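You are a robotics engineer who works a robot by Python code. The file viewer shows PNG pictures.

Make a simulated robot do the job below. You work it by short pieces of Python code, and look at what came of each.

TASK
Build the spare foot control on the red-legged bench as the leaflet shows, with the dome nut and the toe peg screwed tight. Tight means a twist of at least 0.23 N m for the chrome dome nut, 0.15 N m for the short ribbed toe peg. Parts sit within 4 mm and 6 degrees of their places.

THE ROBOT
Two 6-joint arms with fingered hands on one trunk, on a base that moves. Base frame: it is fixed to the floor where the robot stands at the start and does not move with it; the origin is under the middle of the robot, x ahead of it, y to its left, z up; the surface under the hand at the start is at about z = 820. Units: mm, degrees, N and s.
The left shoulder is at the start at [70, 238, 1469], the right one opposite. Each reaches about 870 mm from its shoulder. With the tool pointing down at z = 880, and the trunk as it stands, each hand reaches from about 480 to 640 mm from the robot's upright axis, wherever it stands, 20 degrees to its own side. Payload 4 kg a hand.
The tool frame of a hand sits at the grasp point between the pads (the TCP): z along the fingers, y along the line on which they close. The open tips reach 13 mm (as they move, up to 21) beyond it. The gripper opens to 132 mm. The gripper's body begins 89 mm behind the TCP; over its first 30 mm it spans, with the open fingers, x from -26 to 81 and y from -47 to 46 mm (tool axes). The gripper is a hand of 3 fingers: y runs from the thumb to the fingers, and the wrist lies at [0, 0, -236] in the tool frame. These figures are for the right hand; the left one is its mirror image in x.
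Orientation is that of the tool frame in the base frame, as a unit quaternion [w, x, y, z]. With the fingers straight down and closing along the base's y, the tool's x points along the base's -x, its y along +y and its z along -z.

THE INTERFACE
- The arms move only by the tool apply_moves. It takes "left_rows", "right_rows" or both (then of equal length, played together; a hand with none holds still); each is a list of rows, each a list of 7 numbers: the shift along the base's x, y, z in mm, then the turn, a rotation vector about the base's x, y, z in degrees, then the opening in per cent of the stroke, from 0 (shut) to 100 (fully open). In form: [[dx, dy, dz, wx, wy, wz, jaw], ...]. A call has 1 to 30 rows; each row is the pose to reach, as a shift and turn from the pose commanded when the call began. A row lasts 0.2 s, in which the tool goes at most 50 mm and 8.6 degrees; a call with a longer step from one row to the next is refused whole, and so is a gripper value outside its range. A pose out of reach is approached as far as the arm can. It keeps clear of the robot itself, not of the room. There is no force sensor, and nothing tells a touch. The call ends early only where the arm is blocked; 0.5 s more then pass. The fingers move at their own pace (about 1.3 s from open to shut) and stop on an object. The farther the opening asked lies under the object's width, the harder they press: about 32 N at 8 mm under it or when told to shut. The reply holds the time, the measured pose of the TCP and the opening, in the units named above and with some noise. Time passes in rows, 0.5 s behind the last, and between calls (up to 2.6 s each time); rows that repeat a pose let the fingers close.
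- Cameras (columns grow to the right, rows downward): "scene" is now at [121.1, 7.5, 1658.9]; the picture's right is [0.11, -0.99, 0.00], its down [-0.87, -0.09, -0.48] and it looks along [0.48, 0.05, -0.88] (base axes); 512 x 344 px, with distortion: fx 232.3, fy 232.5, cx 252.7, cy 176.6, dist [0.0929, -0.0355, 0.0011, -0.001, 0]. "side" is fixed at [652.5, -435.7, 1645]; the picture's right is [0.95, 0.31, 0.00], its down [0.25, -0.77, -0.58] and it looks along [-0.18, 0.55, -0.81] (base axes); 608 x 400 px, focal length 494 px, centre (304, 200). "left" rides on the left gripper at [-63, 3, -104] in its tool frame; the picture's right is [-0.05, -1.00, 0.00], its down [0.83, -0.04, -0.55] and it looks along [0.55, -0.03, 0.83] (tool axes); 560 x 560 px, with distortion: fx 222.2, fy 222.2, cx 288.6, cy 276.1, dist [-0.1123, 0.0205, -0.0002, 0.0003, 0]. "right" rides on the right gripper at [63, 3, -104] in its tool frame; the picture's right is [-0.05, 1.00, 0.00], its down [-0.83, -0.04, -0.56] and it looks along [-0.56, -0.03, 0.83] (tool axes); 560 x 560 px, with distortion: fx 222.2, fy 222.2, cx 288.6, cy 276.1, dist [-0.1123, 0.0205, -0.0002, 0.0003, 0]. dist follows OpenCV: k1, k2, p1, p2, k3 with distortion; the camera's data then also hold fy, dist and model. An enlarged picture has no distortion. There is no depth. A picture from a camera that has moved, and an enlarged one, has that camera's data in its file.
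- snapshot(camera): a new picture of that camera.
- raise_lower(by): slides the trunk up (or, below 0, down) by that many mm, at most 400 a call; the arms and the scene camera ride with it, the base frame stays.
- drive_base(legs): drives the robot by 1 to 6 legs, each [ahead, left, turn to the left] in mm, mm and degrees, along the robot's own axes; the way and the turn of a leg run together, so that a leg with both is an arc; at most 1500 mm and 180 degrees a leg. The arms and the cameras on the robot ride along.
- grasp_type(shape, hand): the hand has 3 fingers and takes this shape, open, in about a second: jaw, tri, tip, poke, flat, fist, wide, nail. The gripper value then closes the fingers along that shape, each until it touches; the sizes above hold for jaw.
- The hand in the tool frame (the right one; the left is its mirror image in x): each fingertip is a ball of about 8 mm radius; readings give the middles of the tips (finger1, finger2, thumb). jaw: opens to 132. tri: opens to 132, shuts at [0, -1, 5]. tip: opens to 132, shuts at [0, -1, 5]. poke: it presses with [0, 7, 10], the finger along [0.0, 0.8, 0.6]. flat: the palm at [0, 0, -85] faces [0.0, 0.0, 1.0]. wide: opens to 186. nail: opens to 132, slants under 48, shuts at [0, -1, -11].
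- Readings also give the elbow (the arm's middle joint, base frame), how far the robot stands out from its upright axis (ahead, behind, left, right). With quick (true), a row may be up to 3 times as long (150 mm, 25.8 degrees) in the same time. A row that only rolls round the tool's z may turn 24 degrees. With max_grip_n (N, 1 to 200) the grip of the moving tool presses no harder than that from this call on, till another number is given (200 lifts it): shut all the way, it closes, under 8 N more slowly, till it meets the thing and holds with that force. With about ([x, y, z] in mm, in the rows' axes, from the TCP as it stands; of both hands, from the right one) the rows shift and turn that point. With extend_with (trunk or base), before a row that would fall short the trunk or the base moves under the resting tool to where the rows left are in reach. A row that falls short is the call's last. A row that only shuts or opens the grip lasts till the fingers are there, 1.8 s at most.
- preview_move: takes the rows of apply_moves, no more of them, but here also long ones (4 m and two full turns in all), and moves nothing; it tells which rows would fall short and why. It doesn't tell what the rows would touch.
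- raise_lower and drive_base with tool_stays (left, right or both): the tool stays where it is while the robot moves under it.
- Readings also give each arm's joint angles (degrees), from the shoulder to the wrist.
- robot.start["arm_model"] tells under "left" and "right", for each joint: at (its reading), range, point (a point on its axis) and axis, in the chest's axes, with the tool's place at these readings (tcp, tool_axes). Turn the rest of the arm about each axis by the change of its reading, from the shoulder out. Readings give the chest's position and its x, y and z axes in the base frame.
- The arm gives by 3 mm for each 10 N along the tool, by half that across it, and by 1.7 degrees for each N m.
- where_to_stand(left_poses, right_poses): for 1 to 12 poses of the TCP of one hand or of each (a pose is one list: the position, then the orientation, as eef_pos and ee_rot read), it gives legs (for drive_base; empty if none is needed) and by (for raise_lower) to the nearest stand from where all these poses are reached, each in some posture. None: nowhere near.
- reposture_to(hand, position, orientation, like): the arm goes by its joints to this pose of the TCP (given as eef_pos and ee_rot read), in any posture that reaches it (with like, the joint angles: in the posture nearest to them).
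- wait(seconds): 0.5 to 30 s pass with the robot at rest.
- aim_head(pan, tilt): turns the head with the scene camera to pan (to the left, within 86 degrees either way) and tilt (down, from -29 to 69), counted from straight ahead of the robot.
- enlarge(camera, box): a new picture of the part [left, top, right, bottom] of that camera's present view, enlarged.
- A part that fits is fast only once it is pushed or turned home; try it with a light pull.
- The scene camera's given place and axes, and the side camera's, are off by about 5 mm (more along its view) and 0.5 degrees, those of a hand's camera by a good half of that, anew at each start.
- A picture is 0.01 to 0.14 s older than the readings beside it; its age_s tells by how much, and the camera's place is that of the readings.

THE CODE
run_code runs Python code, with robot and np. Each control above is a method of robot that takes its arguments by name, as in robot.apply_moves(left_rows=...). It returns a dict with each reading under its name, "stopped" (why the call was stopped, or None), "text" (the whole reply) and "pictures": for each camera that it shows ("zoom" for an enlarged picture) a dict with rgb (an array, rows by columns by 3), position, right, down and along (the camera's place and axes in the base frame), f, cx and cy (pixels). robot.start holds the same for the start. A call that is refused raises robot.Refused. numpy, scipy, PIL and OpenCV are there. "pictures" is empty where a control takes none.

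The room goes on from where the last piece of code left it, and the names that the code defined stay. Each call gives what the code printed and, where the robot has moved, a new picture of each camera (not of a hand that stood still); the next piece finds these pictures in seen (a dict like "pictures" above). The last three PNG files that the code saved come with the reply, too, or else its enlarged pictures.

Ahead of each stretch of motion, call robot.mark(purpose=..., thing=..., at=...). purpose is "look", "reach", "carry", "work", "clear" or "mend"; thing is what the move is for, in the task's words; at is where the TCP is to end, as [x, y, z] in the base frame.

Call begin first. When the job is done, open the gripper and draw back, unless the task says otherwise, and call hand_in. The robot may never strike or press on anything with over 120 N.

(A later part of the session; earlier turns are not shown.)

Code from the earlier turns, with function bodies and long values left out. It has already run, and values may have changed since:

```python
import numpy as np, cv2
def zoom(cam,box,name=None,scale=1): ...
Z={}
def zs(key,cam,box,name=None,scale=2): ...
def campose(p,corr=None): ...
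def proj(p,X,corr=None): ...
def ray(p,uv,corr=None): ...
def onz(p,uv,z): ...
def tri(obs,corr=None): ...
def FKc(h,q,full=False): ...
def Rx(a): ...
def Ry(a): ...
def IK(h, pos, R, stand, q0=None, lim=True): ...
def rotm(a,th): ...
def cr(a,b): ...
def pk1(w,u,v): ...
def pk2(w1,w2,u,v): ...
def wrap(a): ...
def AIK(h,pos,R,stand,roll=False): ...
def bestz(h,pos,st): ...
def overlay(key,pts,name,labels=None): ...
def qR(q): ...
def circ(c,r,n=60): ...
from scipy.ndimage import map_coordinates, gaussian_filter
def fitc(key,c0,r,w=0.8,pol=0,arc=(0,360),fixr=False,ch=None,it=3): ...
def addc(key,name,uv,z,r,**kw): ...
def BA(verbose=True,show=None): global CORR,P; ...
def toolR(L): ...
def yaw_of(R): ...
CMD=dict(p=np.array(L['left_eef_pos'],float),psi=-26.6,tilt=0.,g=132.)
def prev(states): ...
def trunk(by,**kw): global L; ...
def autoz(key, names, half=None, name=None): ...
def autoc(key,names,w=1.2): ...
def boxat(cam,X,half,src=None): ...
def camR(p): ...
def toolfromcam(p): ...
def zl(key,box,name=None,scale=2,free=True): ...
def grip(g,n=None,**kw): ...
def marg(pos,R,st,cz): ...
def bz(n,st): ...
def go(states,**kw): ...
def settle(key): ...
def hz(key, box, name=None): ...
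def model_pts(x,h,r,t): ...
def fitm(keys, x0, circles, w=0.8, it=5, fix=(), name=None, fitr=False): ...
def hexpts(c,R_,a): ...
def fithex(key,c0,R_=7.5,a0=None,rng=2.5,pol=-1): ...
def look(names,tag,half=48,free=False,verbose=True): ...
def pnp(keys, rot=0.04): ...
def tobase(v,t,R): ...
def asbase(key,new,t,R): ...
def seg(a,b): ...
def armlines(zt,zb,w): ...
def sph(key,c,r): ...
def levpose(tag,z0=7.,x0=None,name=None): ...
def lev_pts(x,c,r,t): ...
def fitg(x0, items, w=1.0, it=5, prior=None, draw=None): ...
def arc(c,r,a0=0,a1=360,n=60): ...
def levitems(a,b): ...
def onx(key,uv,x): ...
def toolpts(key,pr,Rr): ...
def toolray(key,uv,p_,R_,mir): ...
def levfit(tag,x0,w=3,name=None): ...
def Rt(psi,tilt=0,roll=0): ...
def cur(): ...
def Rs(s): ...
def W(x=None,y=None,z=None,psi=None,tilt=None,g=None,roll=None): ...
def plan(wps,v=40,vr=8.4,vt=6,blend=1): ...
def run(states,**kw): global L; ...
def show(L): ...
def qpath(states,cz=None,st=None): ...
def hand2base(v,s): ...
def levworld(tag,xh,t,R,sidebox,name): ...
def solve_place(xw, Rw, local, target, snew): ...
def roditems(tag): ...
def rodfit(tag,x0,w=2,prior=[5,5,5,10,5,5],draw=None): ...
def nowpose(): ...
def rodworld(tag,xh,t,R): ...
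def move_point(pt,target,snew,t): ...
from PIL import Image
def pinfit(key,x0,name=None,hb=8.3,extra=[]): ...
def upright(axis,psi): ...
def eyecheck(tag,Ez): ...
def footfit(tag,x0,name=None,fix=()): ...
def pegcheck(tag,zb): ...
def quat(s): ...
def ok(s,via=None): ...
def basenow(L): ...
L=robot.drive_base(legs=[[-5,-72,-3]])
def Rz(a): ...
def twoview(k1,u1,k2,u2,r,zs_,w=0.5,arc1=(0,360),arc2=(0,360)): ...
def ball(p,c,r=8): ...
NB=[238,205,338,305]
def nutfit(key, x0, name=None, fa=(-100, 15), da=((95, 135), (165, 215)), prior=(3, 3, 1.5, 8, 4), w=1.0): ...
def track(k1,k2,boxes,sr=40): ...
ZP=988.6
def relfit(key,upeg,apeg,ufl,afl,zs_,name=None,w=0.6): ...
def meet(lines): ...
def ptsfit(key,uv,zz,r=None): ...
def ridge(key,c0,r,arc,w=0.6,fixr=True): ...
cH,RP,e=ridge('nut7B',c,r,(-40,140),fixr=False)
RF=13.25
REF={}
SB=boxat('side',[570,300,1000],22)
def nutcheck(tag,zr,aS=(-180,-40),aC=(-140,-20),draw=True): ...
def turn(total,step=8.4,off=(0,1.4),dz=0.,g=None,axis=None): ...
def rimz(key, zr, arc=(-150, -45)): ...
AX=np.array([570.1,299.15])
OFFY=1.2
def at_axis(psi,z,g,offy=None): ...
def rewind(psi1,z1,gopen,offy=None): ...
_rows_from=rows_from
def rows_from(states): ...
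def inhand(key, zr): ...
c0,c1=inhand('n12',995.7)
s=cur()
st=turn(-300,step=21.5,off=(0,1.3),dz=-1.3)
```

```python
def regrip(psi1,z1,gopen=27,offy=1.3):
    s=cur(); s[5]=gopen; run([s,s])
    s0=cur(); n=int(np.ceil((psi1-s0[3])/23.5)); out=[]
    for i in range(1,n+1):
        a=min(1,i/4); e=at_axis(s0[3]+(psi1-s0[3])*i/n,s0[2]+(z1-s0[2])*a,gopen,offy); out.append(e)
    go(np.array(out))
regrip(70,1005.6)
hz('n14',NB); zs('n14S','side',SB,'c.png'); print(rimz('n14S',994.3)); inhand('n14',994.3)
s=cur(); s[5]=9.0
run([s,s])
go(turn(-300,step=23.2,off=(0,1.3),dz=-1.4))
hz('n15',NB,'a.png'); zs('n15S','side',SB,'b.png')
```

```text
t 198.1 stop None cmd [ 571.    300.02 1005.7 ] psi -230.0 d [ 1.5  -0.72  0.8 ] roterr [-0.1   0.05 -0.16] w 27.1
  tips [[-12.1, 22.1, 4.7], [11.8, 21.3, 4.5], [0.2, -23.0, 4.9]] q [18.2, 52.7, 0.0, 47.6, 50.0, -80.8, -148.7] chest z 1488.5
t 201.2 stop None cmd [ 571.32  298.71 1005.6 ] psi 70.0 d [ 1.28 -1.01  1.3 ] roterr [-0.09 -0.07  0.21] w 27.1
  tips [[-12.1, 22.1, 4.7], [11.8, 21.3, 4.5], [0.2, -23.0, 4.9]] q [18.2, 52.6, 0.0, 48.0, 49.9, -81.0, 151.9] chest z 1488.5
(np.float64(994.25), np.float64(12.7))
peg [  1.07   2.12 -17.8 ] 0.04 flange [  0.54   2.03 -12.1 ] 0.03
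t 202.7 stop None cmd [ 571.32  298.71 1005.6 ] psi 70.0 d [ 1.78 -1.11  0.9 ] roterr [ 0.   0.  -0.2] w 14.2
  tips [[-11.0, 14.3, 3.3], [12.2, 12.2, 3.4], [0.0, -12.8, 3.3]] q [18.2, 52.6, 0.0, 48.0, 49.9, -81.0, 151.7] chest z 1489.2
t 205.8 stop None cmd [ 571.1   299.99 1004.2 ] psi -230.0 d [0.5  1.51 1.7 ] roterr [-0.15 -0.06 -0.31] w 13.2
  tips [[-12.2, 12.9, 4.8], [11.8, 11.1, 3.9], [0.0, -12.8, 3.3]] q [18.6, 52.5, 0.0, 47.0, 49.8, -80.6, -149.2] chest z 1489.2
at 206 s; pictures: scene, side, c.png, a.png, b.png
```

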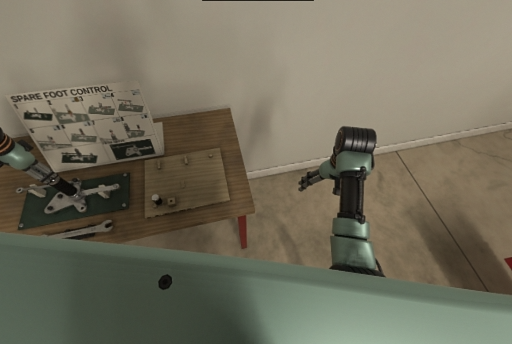

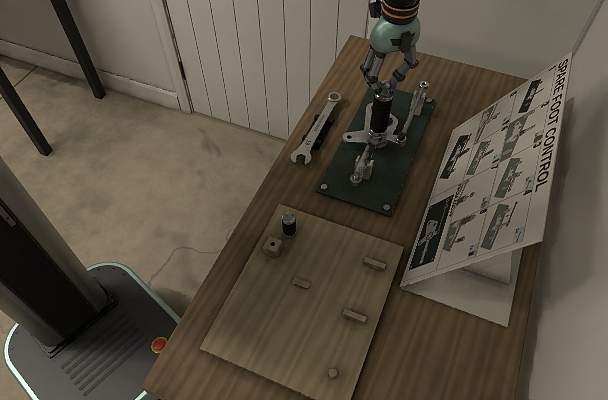

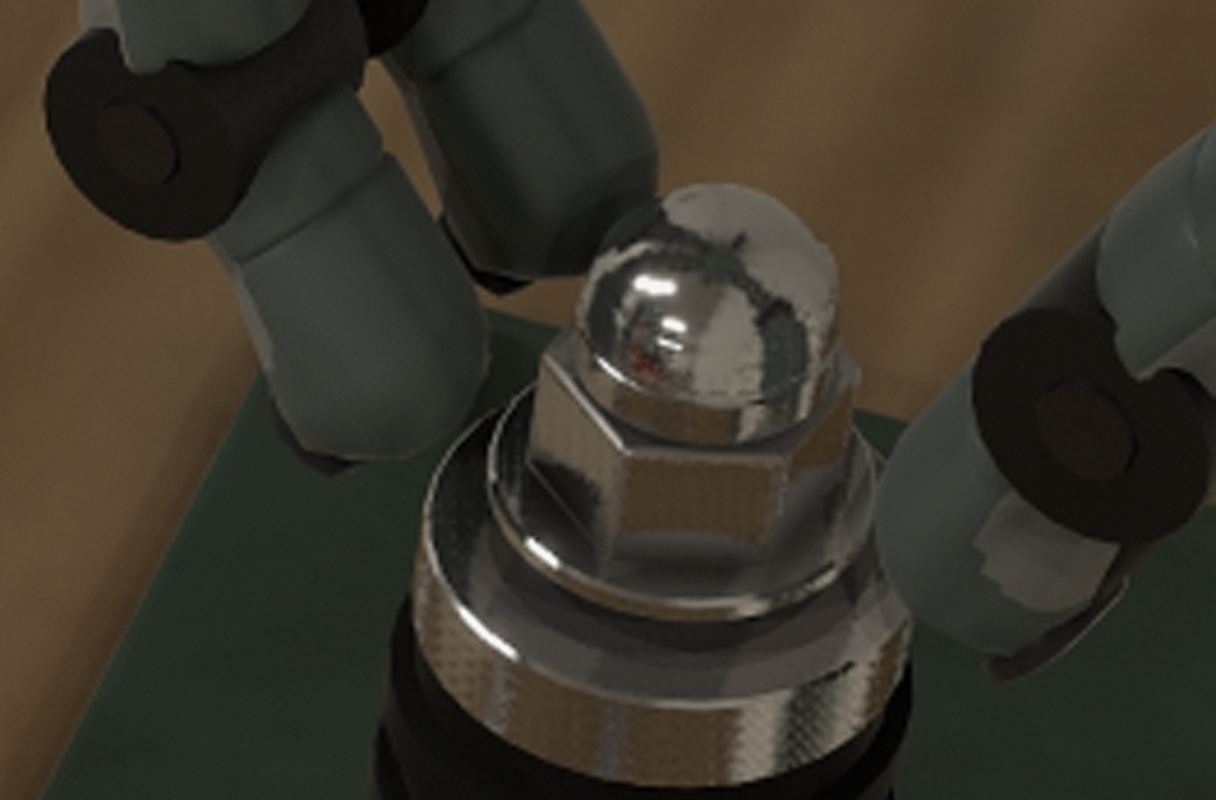

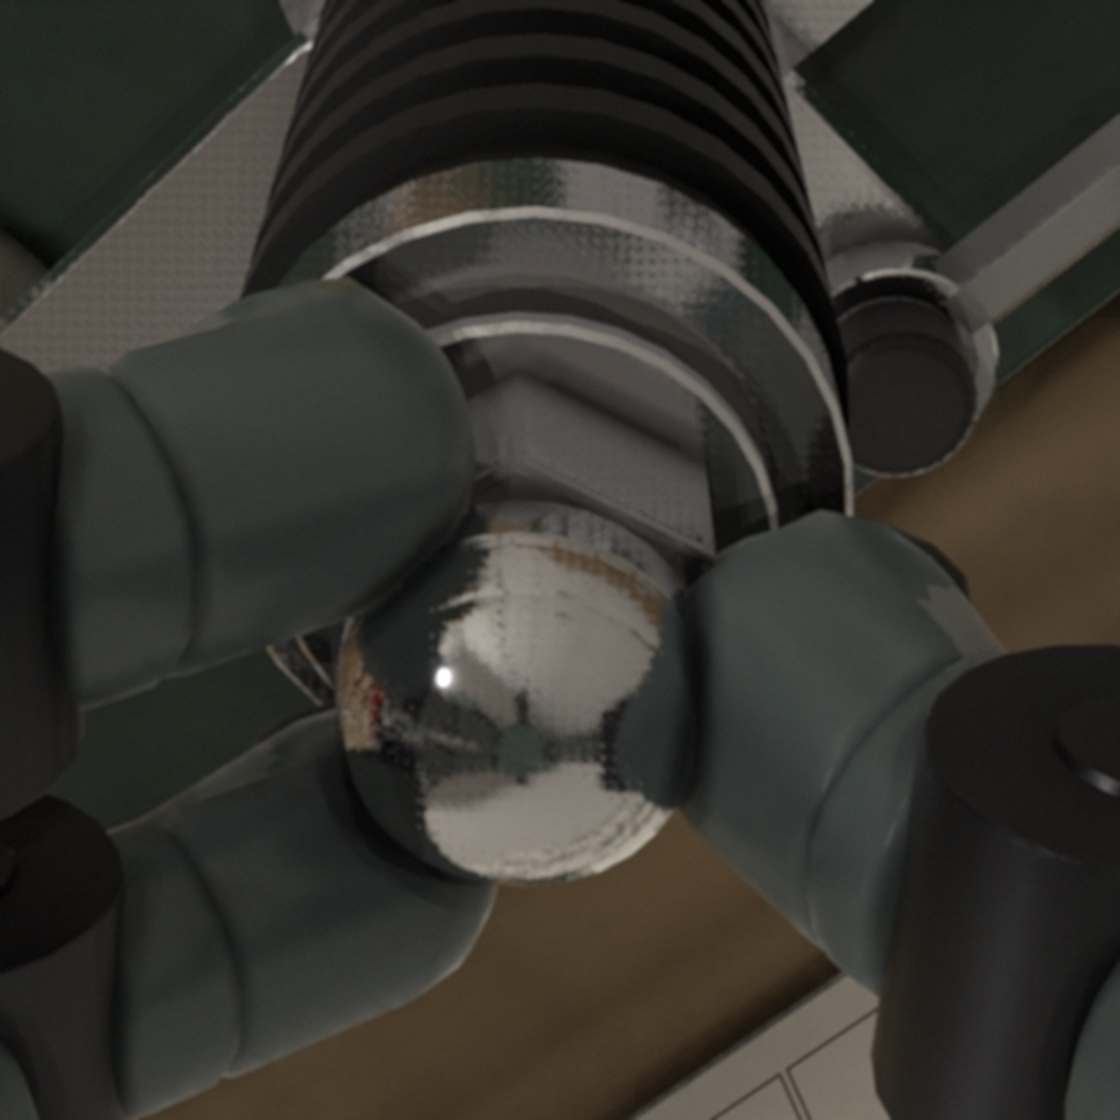

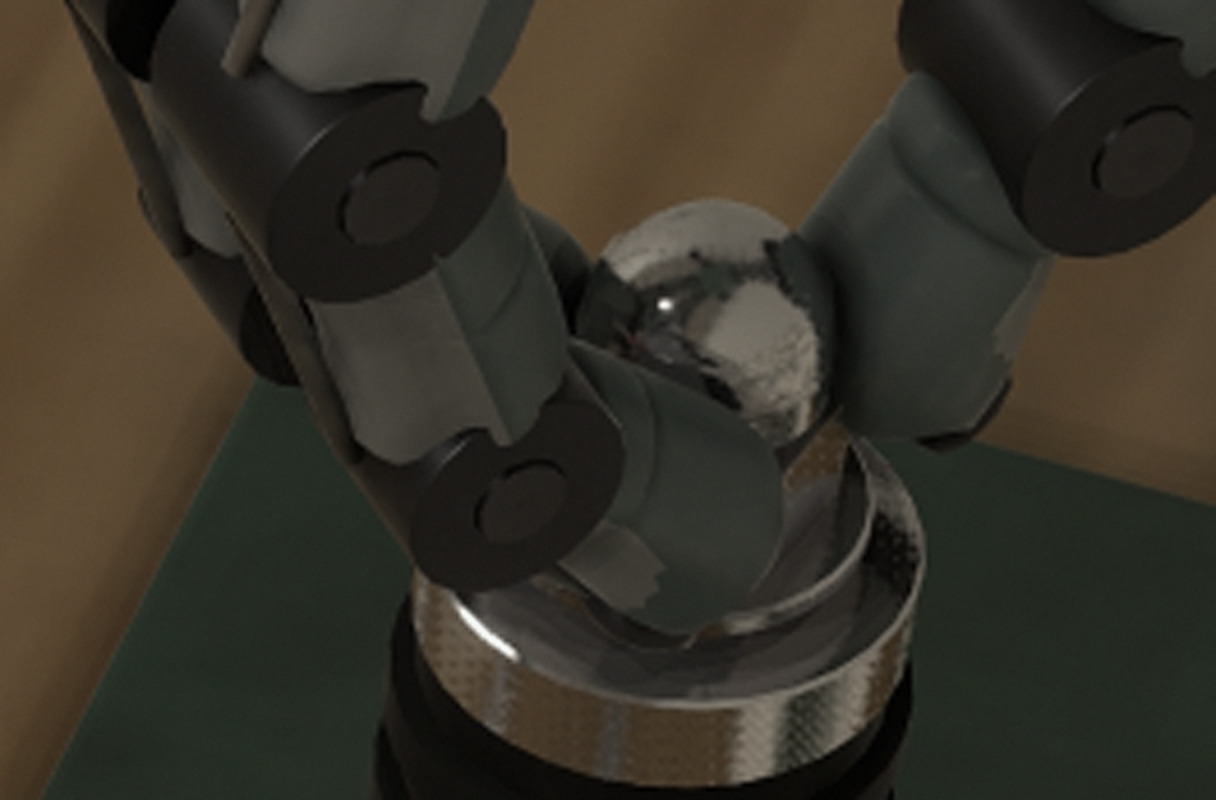

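```python
regrip(70,1004.2)
hz('n16',NB,'a.png'); zs('n16S','side',SB); print(rimz('n16S',992.8)); inhand('n16',992.8)
zs('n16S2','side',boxat('side',[570,293,990],11),'b.png'); zs('n16C','scene',boxat('scene',[565,296,992],9),'c.png')
lines=[]
for key,ref,ap,af in(('n16S','nutS3',(-170,-20),(-170,-20)),('n16C','nutC3',(-200,-60),(-170,-60))):
    c0,_,e0=ridge(key,REF[ref],RP,ap); res=[]
    for zz in(992,994):
        g=onz(Z[key],proj(Z[key],np.array([c0[0],c0[1],992.8])),zz); c,_,e=ridge(key,g,RF,af,w=0.8); res.append(c-c0+[0,0,ZP])
    print(e0,e); lines.append(np.array(res))
R=nowpose(); asbase('n16','n16B',CMD['p']+[0,0,.8],R)
c0,_,e0=ridge('n16B',[570.3,299.6,ZP],RP,(0,90),w=1.5); res=[]
for zz in(992,994):
    g=onz(Z['n16B'],proj(Z['n16B'],np.array([c0[0],c0[1],992.8])),zz); c,_,e=ridge('n16B',g,RF,(-10,110),w=0.8); res.append(c-c0+[0,0,ZP])
lines.append(np.array(res)); print(meet(lines))
```

```text
t 207.1 stop None cmd [ 571.1   299.99 1004.2 ] psi -230.0 d [0.7  0.61 0.9 ] roterr [-0.21  0.1  -0.05] w 28.1
  tips [[-11.8, 22.7, 4.8], [11.7, 21.8, 5.3], [1.1, -22.8, 4.7]] q [18.5, 52.5, 0.0, 47.0, 49.8, -80.6, -148.9] chest z 1489.3
t 210.2 stop None cmd [ 571.32  298.71 1004.2 ] psi 70.0 d [0.48 0.39 1.1 ] roterr [-0.2   0.28 -0.11] w 28.2
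  tips [[-11.8, 22.7, 4.8], [11.7, 21.8, 5.3], [1.1, -22.8, 4.7]] q [19.0, 52.2, 0.0, 46.7, 49.3, -81.0, 150.9] chest z 1489.3
(np.float64(992.8), np.float64(10.9))
peg [  0.02   1.17 -16.4 ] 0.04 flange [ -0.57   1.11 -12.2 ] 0.03
0.0233710355903287 0.0594040587105337
0.06482997046226123 0.02008894128426797
z 993.18 [[-0.08 -0.41]
 [-0.15 -0.41]
 [-0.11 -0.38]]
(array([-0.11, -0.4 ]), np.float64(993.1758793969849))
at 210 s; pictures: scene, left, side, a.png, b.png, c.png
```

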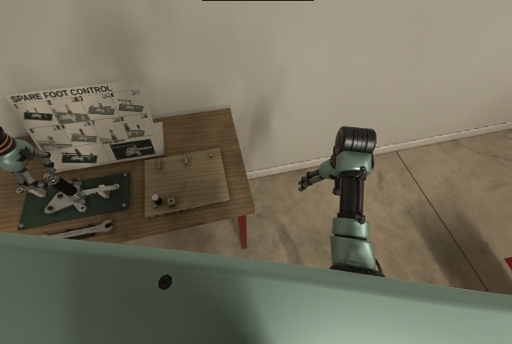

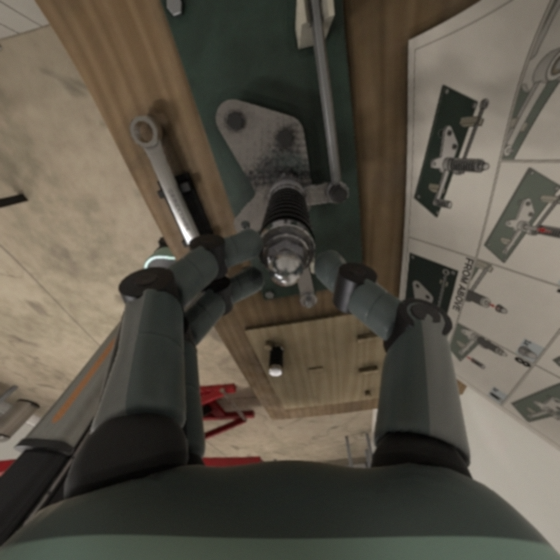

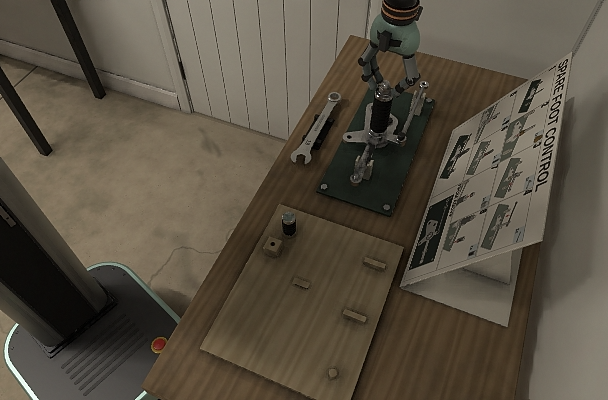

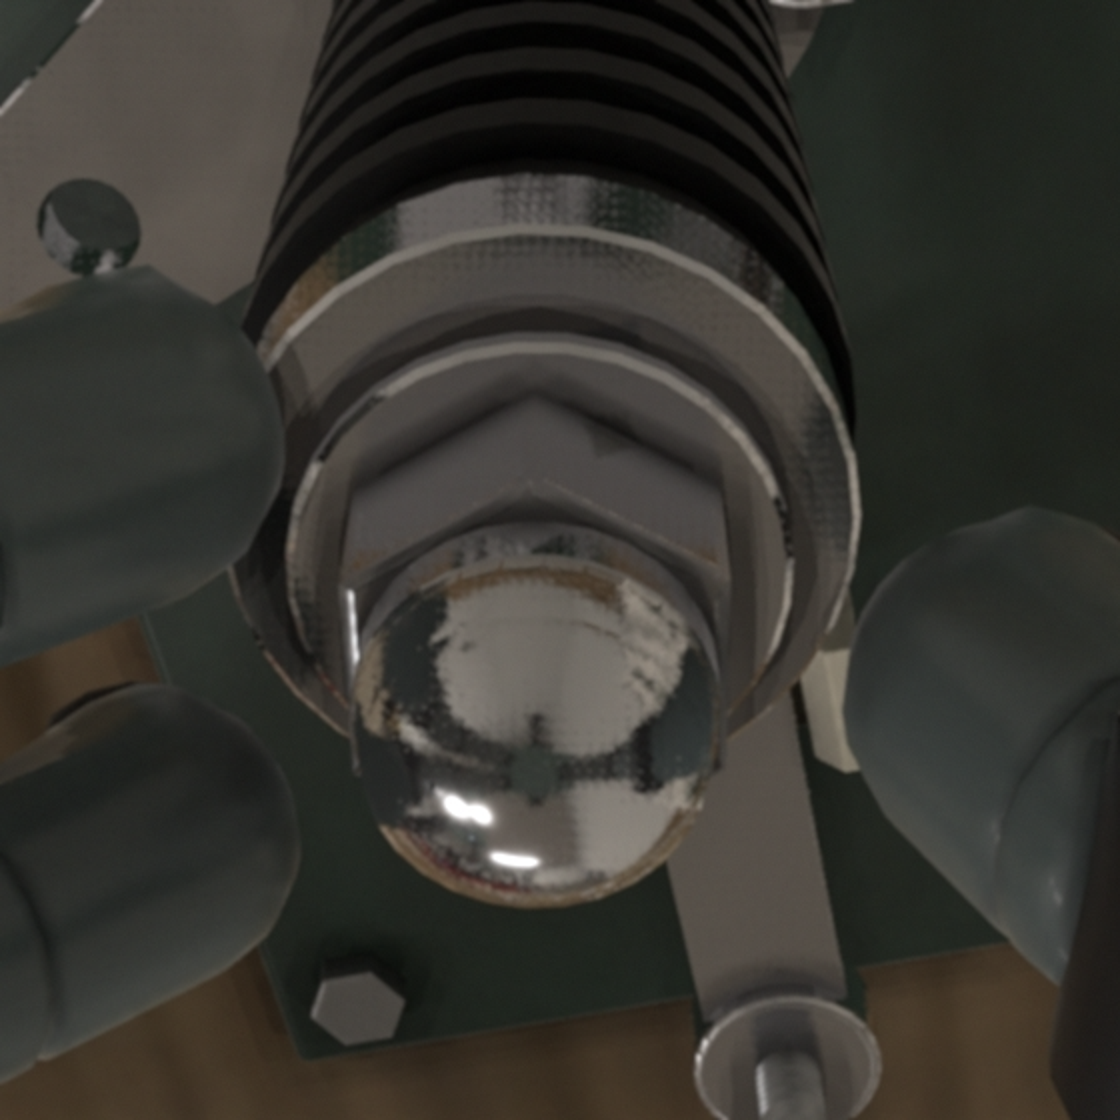

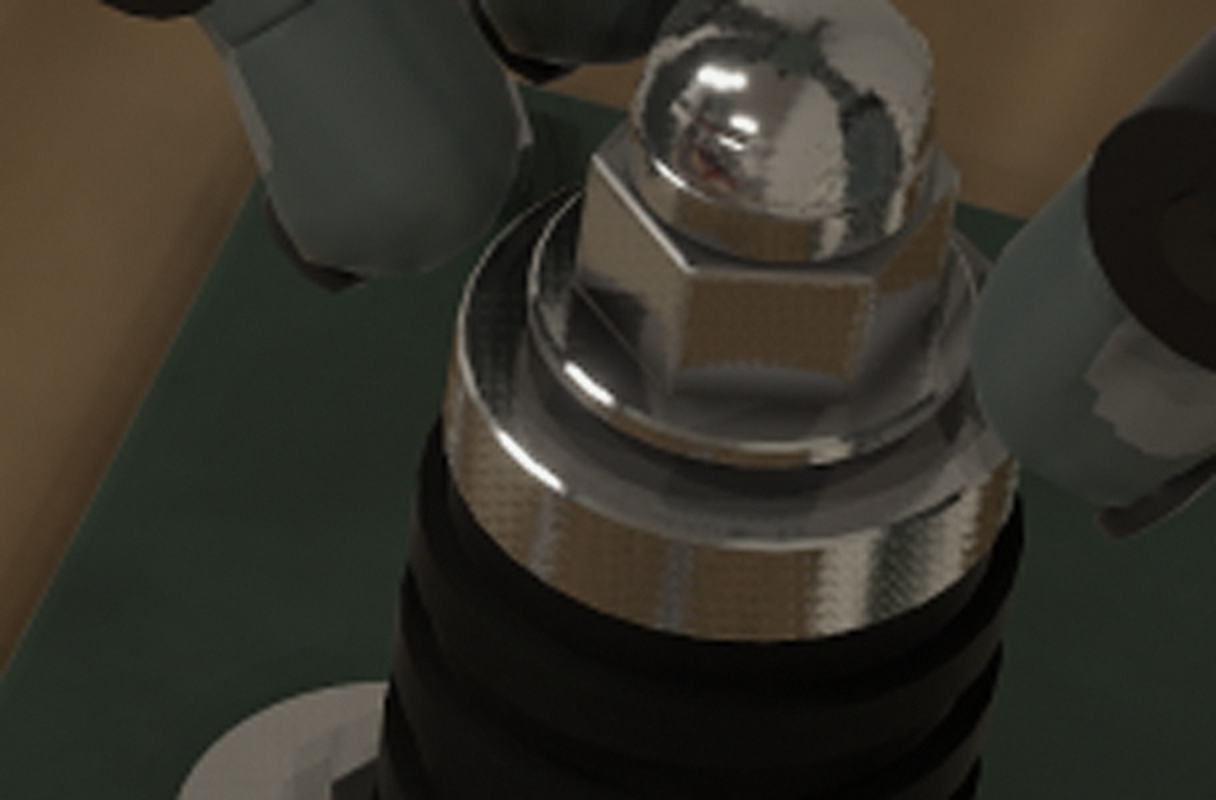

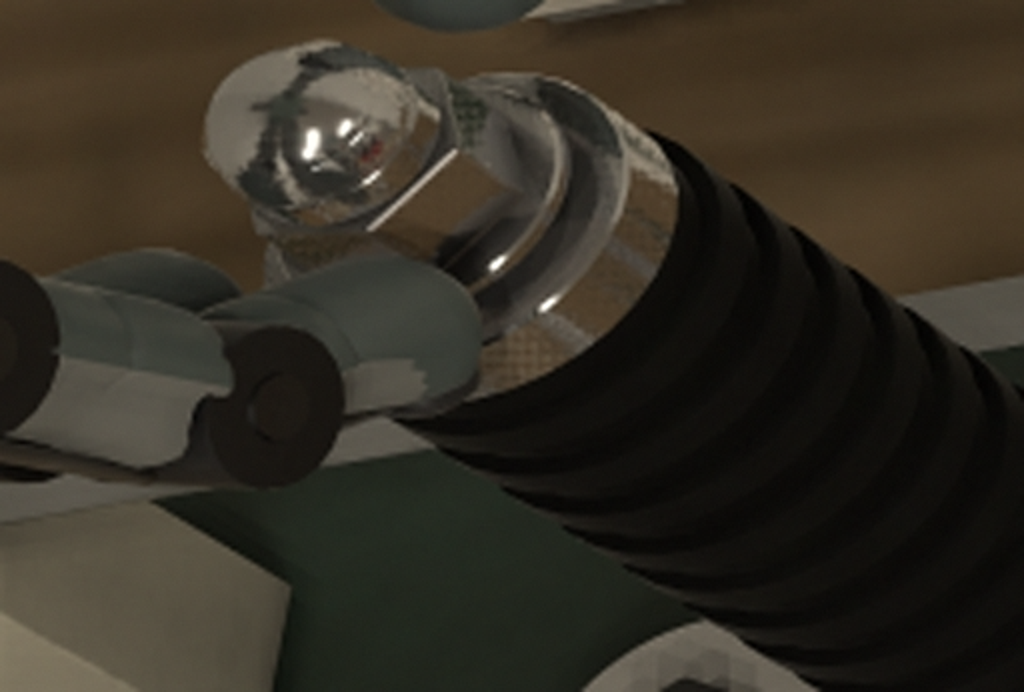

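```python
def hexang(key,c,zr):
    # angle of the hexagon's corners in the hand's frame from the foot of its flats (0 = corner toward the camera)
    p=Z[key]; g=gaussian_filter(p['rgb'].astype(float).mean(2),0.8); best=[]
    for a in np.arange(-30,30,0.25):
        sc=0
        for k in(-1,0):
            A=np.radians(a+60*k); B=A+np.radians(60); s=np.linspace(.1,.9,20)[:,None]
            e=10.97*((1-s)*[np.cos(A),np.sin(A)]+s*[np.cos(B),np.sin(B)]); n=np.array([np.cos((A+B)/2),np.sin((A+B)/2)])
            v=[]
            for d in(-.25,.25):
                u=proj(p,np.c_[c[:2]+e+n*d,0*s[:,0]+zr+0.5])/2-.5; v.append(map_coordinates(g,[u[:,1],u[:,0]],order=1))
            sc+=(v[0]-v[1]).mean()*(1 if k==-1 else 0)
        best.append(sc)
    return np.arange(-30,30,0.25)[np.argmax(best)]
s=cur(); s[5]=9.0; s[2]-=0.2
run([s,s]); hz('n17',NB)
go(turn(-300,step=23.2,off=(0,1.3),dz=-1.4))
hz('n18',NB); zs('n18S','side',SB,'b.png')
Image.fromarray(np.hstack([Z[k]['rgb'][100:460,140:460] for k in('n15','n17','n18')])).resize((1920,720),Image.BICUBIC).save('a.png')
```

```text
t 211.6 stop None cmd [ 571.32  298.71 1004.  ] psi 70.0 d [-0.12  0.29  1.1 ] roterr [-0.08  0.51 -0.2 ] w 13.8
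  tips [[-12.2, 14.1, 5.0], [12.2, 12.9, 3.9], [-0.2, -14.1, 2.5]] q [18.8, 52.2, 0.0, 47.0, 49.2, -81.1, 150.9] chest z 1488.5
t 215.0 stop None cmd [ 571.1   299.99 1002.6 ] psi -230.0 d [-0.2   1.01  1.8 ] roterr [-0.06  0.15 -0.16] w 12.5
  tips [[-12.2, 14.1, 5.0], [12.2, 12.9, 3.9], [-0.2, -14.0, 4.4]] q [18.7, 52.2, 0.0, 46.7, 49.4, -80.7, -149.2] chest z 1489.4
at 215 s; pictures: scene, left, side, b.png, a.png
```

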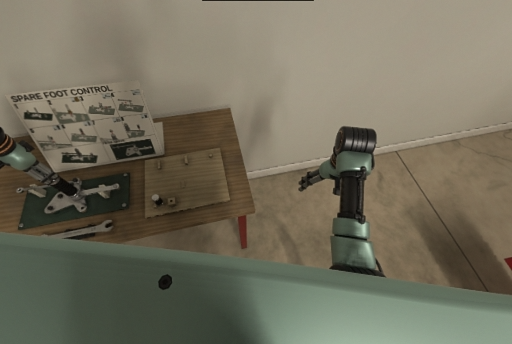

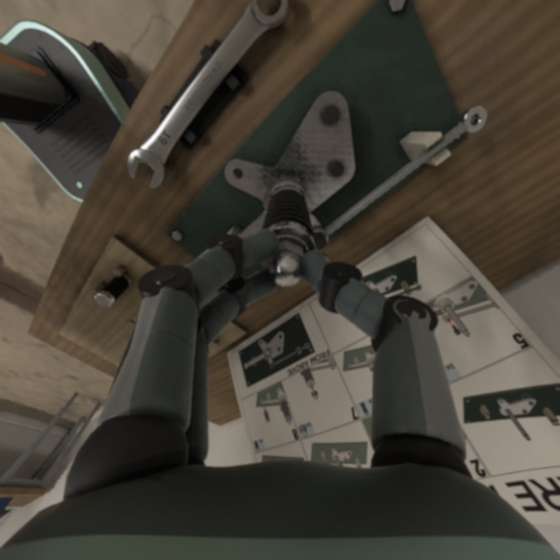

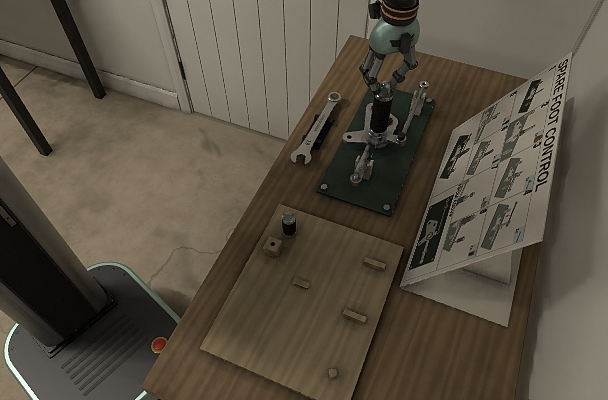

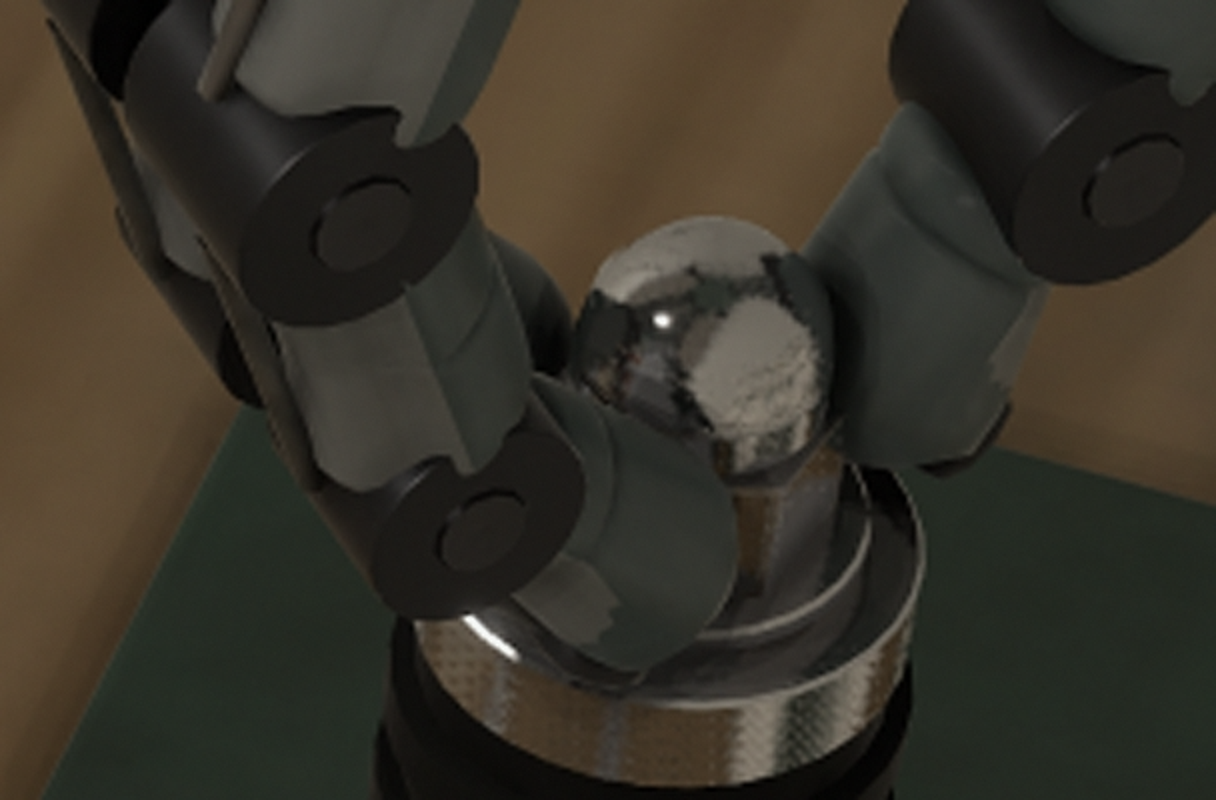

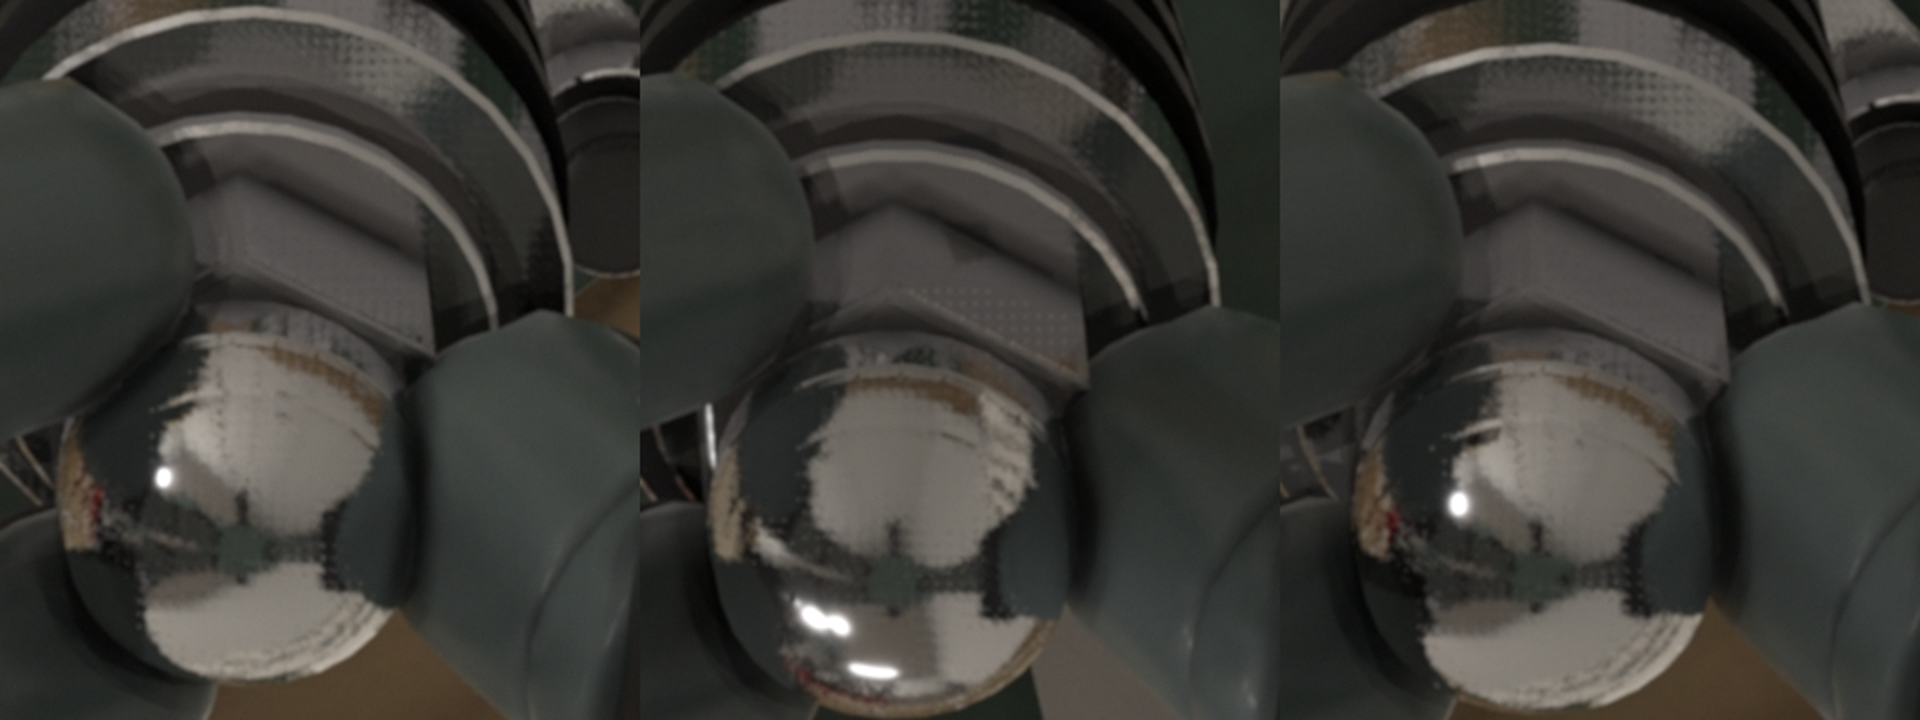

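```python
regrip(70,1002.7)
hz('n19',NB); zs('n19S','side',SB); print(rimz('n19S',991.4)); inhand('n19',991.4)
s=cur(); s[5]=7.0; s[2]-=0.3
run([s,s]); hz('n20',NB)
go(turn(-120,step=15,off=(0,1.5),dz=-0.6))
hz('n21',NB); zs('n21S','side',SB,'b.png'); print(rimz('n21S',990.9))
def strip(keys,name='a.png'): Image.fromarray(np.hstack([Z[k]['rgb'][100:460,140:460] for k in keys])).resize((640*len(keys),720),Image.BICUBIC).save(name)
strip(['n19','n20','n21'])
```

```text
t 216.3 stop None cmd [ 571.1   299.99 1002.6 ] psi -230.0 d [ 0.5  -0.29  2.2 ] roterr [-0.1   0.05 -0.05] w 26.6
  tips [[-12.5, 21.6, 5.2], [11.4, 21.0, 3.6], [0.2, -21.5, 3.5]] q [18.4, 52.4, 0.0, 47.1, 49.8, -80.5, -148.9] chest z 1489.4
t 219.4 stop None cmd [ 571.32  298.71 1002.7 ] psi 70.0 d [ 0.68  0.59 -1.  ] roterr [0.15 0.38 0.05] w 26.3
  tips [[-12.5, 21.6, 5.2], [11.8, 21.0, 5.6], [0.2, -21.5, 3.5]] q [19.2, 51.9, 0.0, 46.5, 48.7, -80.7, 151.2] chest z 1489.4
(np.float64(991.4), np.float64(9.6))
peg [  0.32   2.11 -14.9 ] 0.03 flange [ -0.2    2.08 -12.1 ] 0.03
t 220.6 stop None cmd [ 571.32  298.71 1002.4 ] psi 70.0 d [-0.12 -0.11 -0.  ] roterr [0.18 0.54 0.05] w 14.6
  tips [[-12.0, 14.5, 5.0], [12.2, 14.0, 5.0], [0.7, -13.8, 2.9]] q [19.3, 51.8, 0.0, 46.4, 48.4, -81.0, 151.1] chest z 1489.4
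t 222.8 stop None cmd [ 568.76  298.25 1001.8 ] psi -50.0 d [ 1.04  1.95 -0.  ] roterr [ 0.2   0.16 -0.41] w 14.2
  tips [[-12.2, 13.4, 5.3], [12.2, 14.0, 5.0], [0.7, -13.8, 2.9]] q [17.5, 52.4, 0.0, 48.2, 49.7, -80.5, 31.7] chest z 1489.4
(np.float64(990.6), np.float64(9.1))
at 223 s; pictures: scene, left, side, b.png, a.png
```

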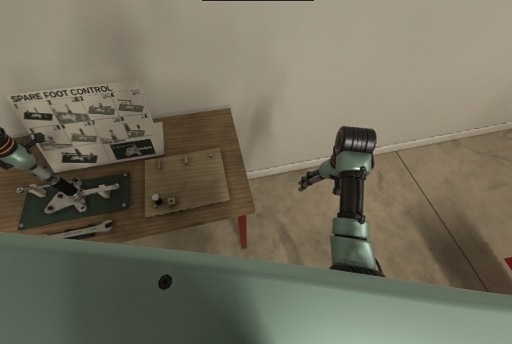

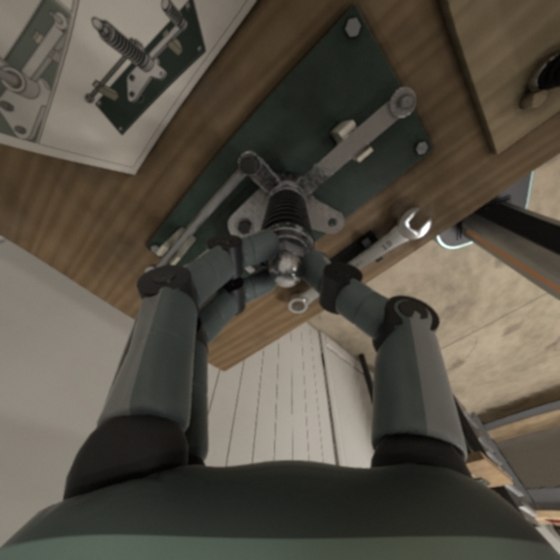

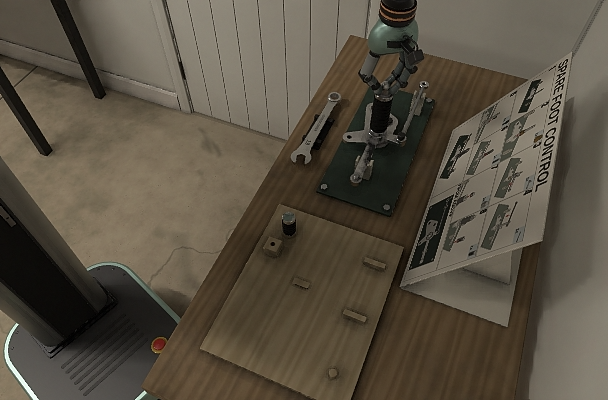

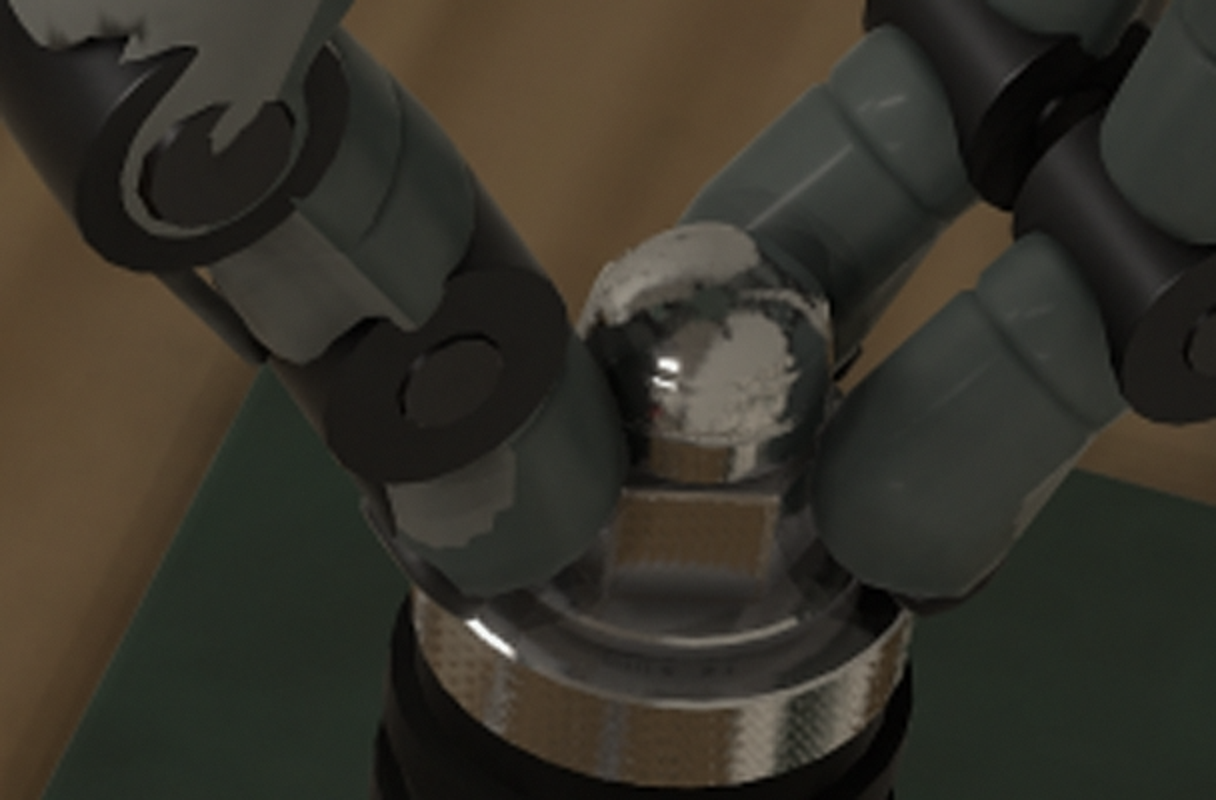

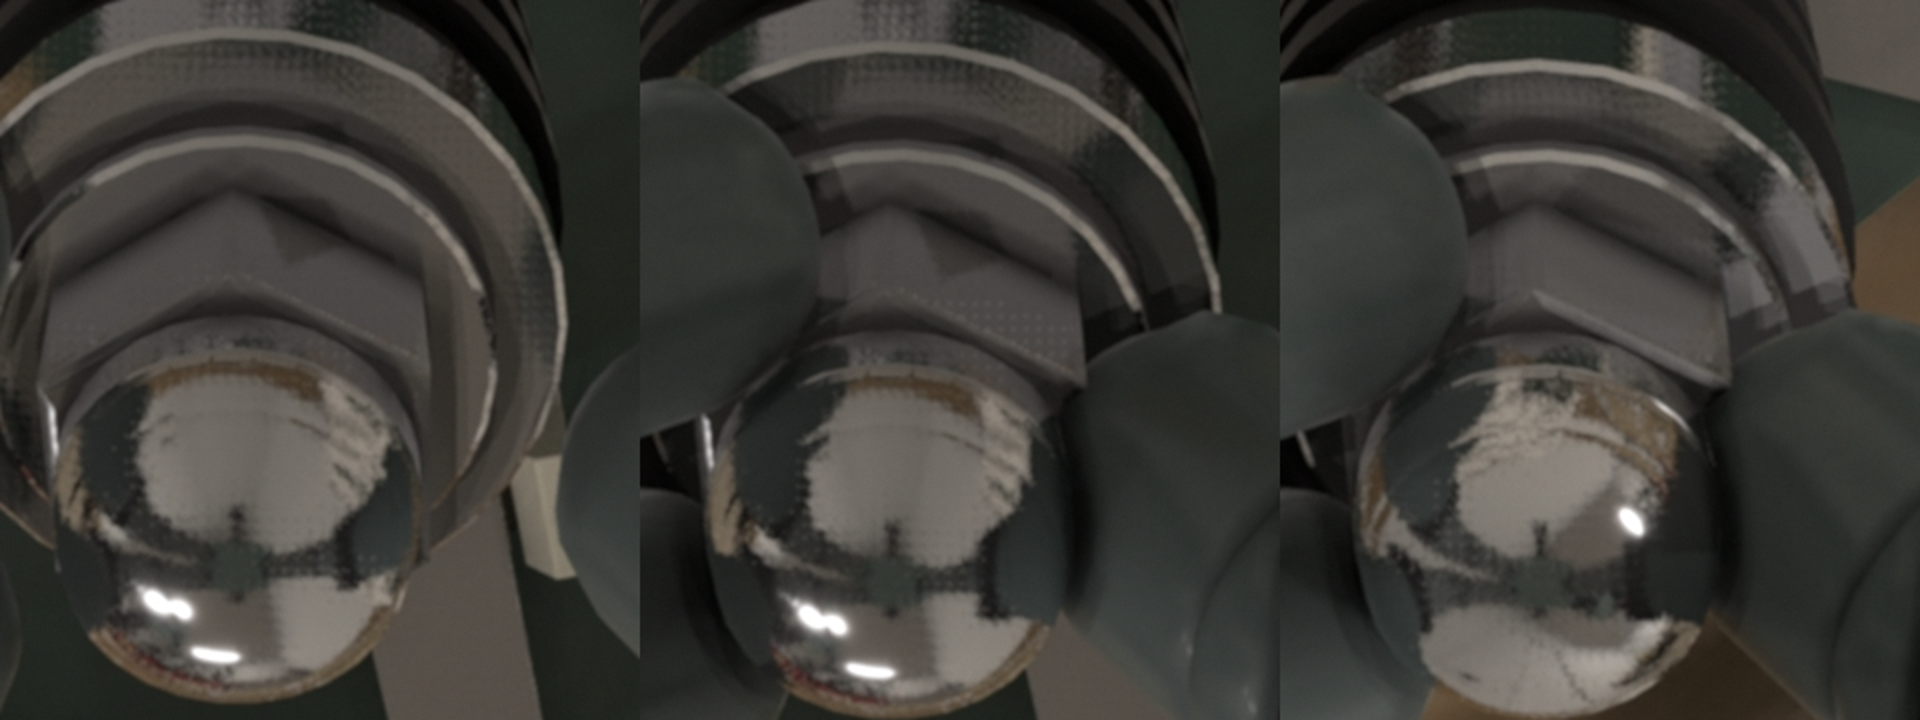

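```python
go(turn(-40,step=10,off=(0,1.5),dz=-0.2))
hz('n22',NB); zs('n22S','side',SB,'b.png')
strip(['n20','n21','n22'])
```

```text
t 224.6 stop None cmd [ 568.41  299.22 1001.6 ] psi -90.0 d [0.29 1.08 0.7 ] roterr [ 0.   -0.16 -0.16] w 14.1
  tips [[-12.2, 13.4, 5.3], [12.2, 14.0, 5.0], [0.7, -13.8, 2.9]] q [16.6, 52.8, 0.0, 48.9, 50.7, -80.1, -7.9] chest z 1489.3
at 225 s; pictures: scene, left, side, b.png, a.png
```

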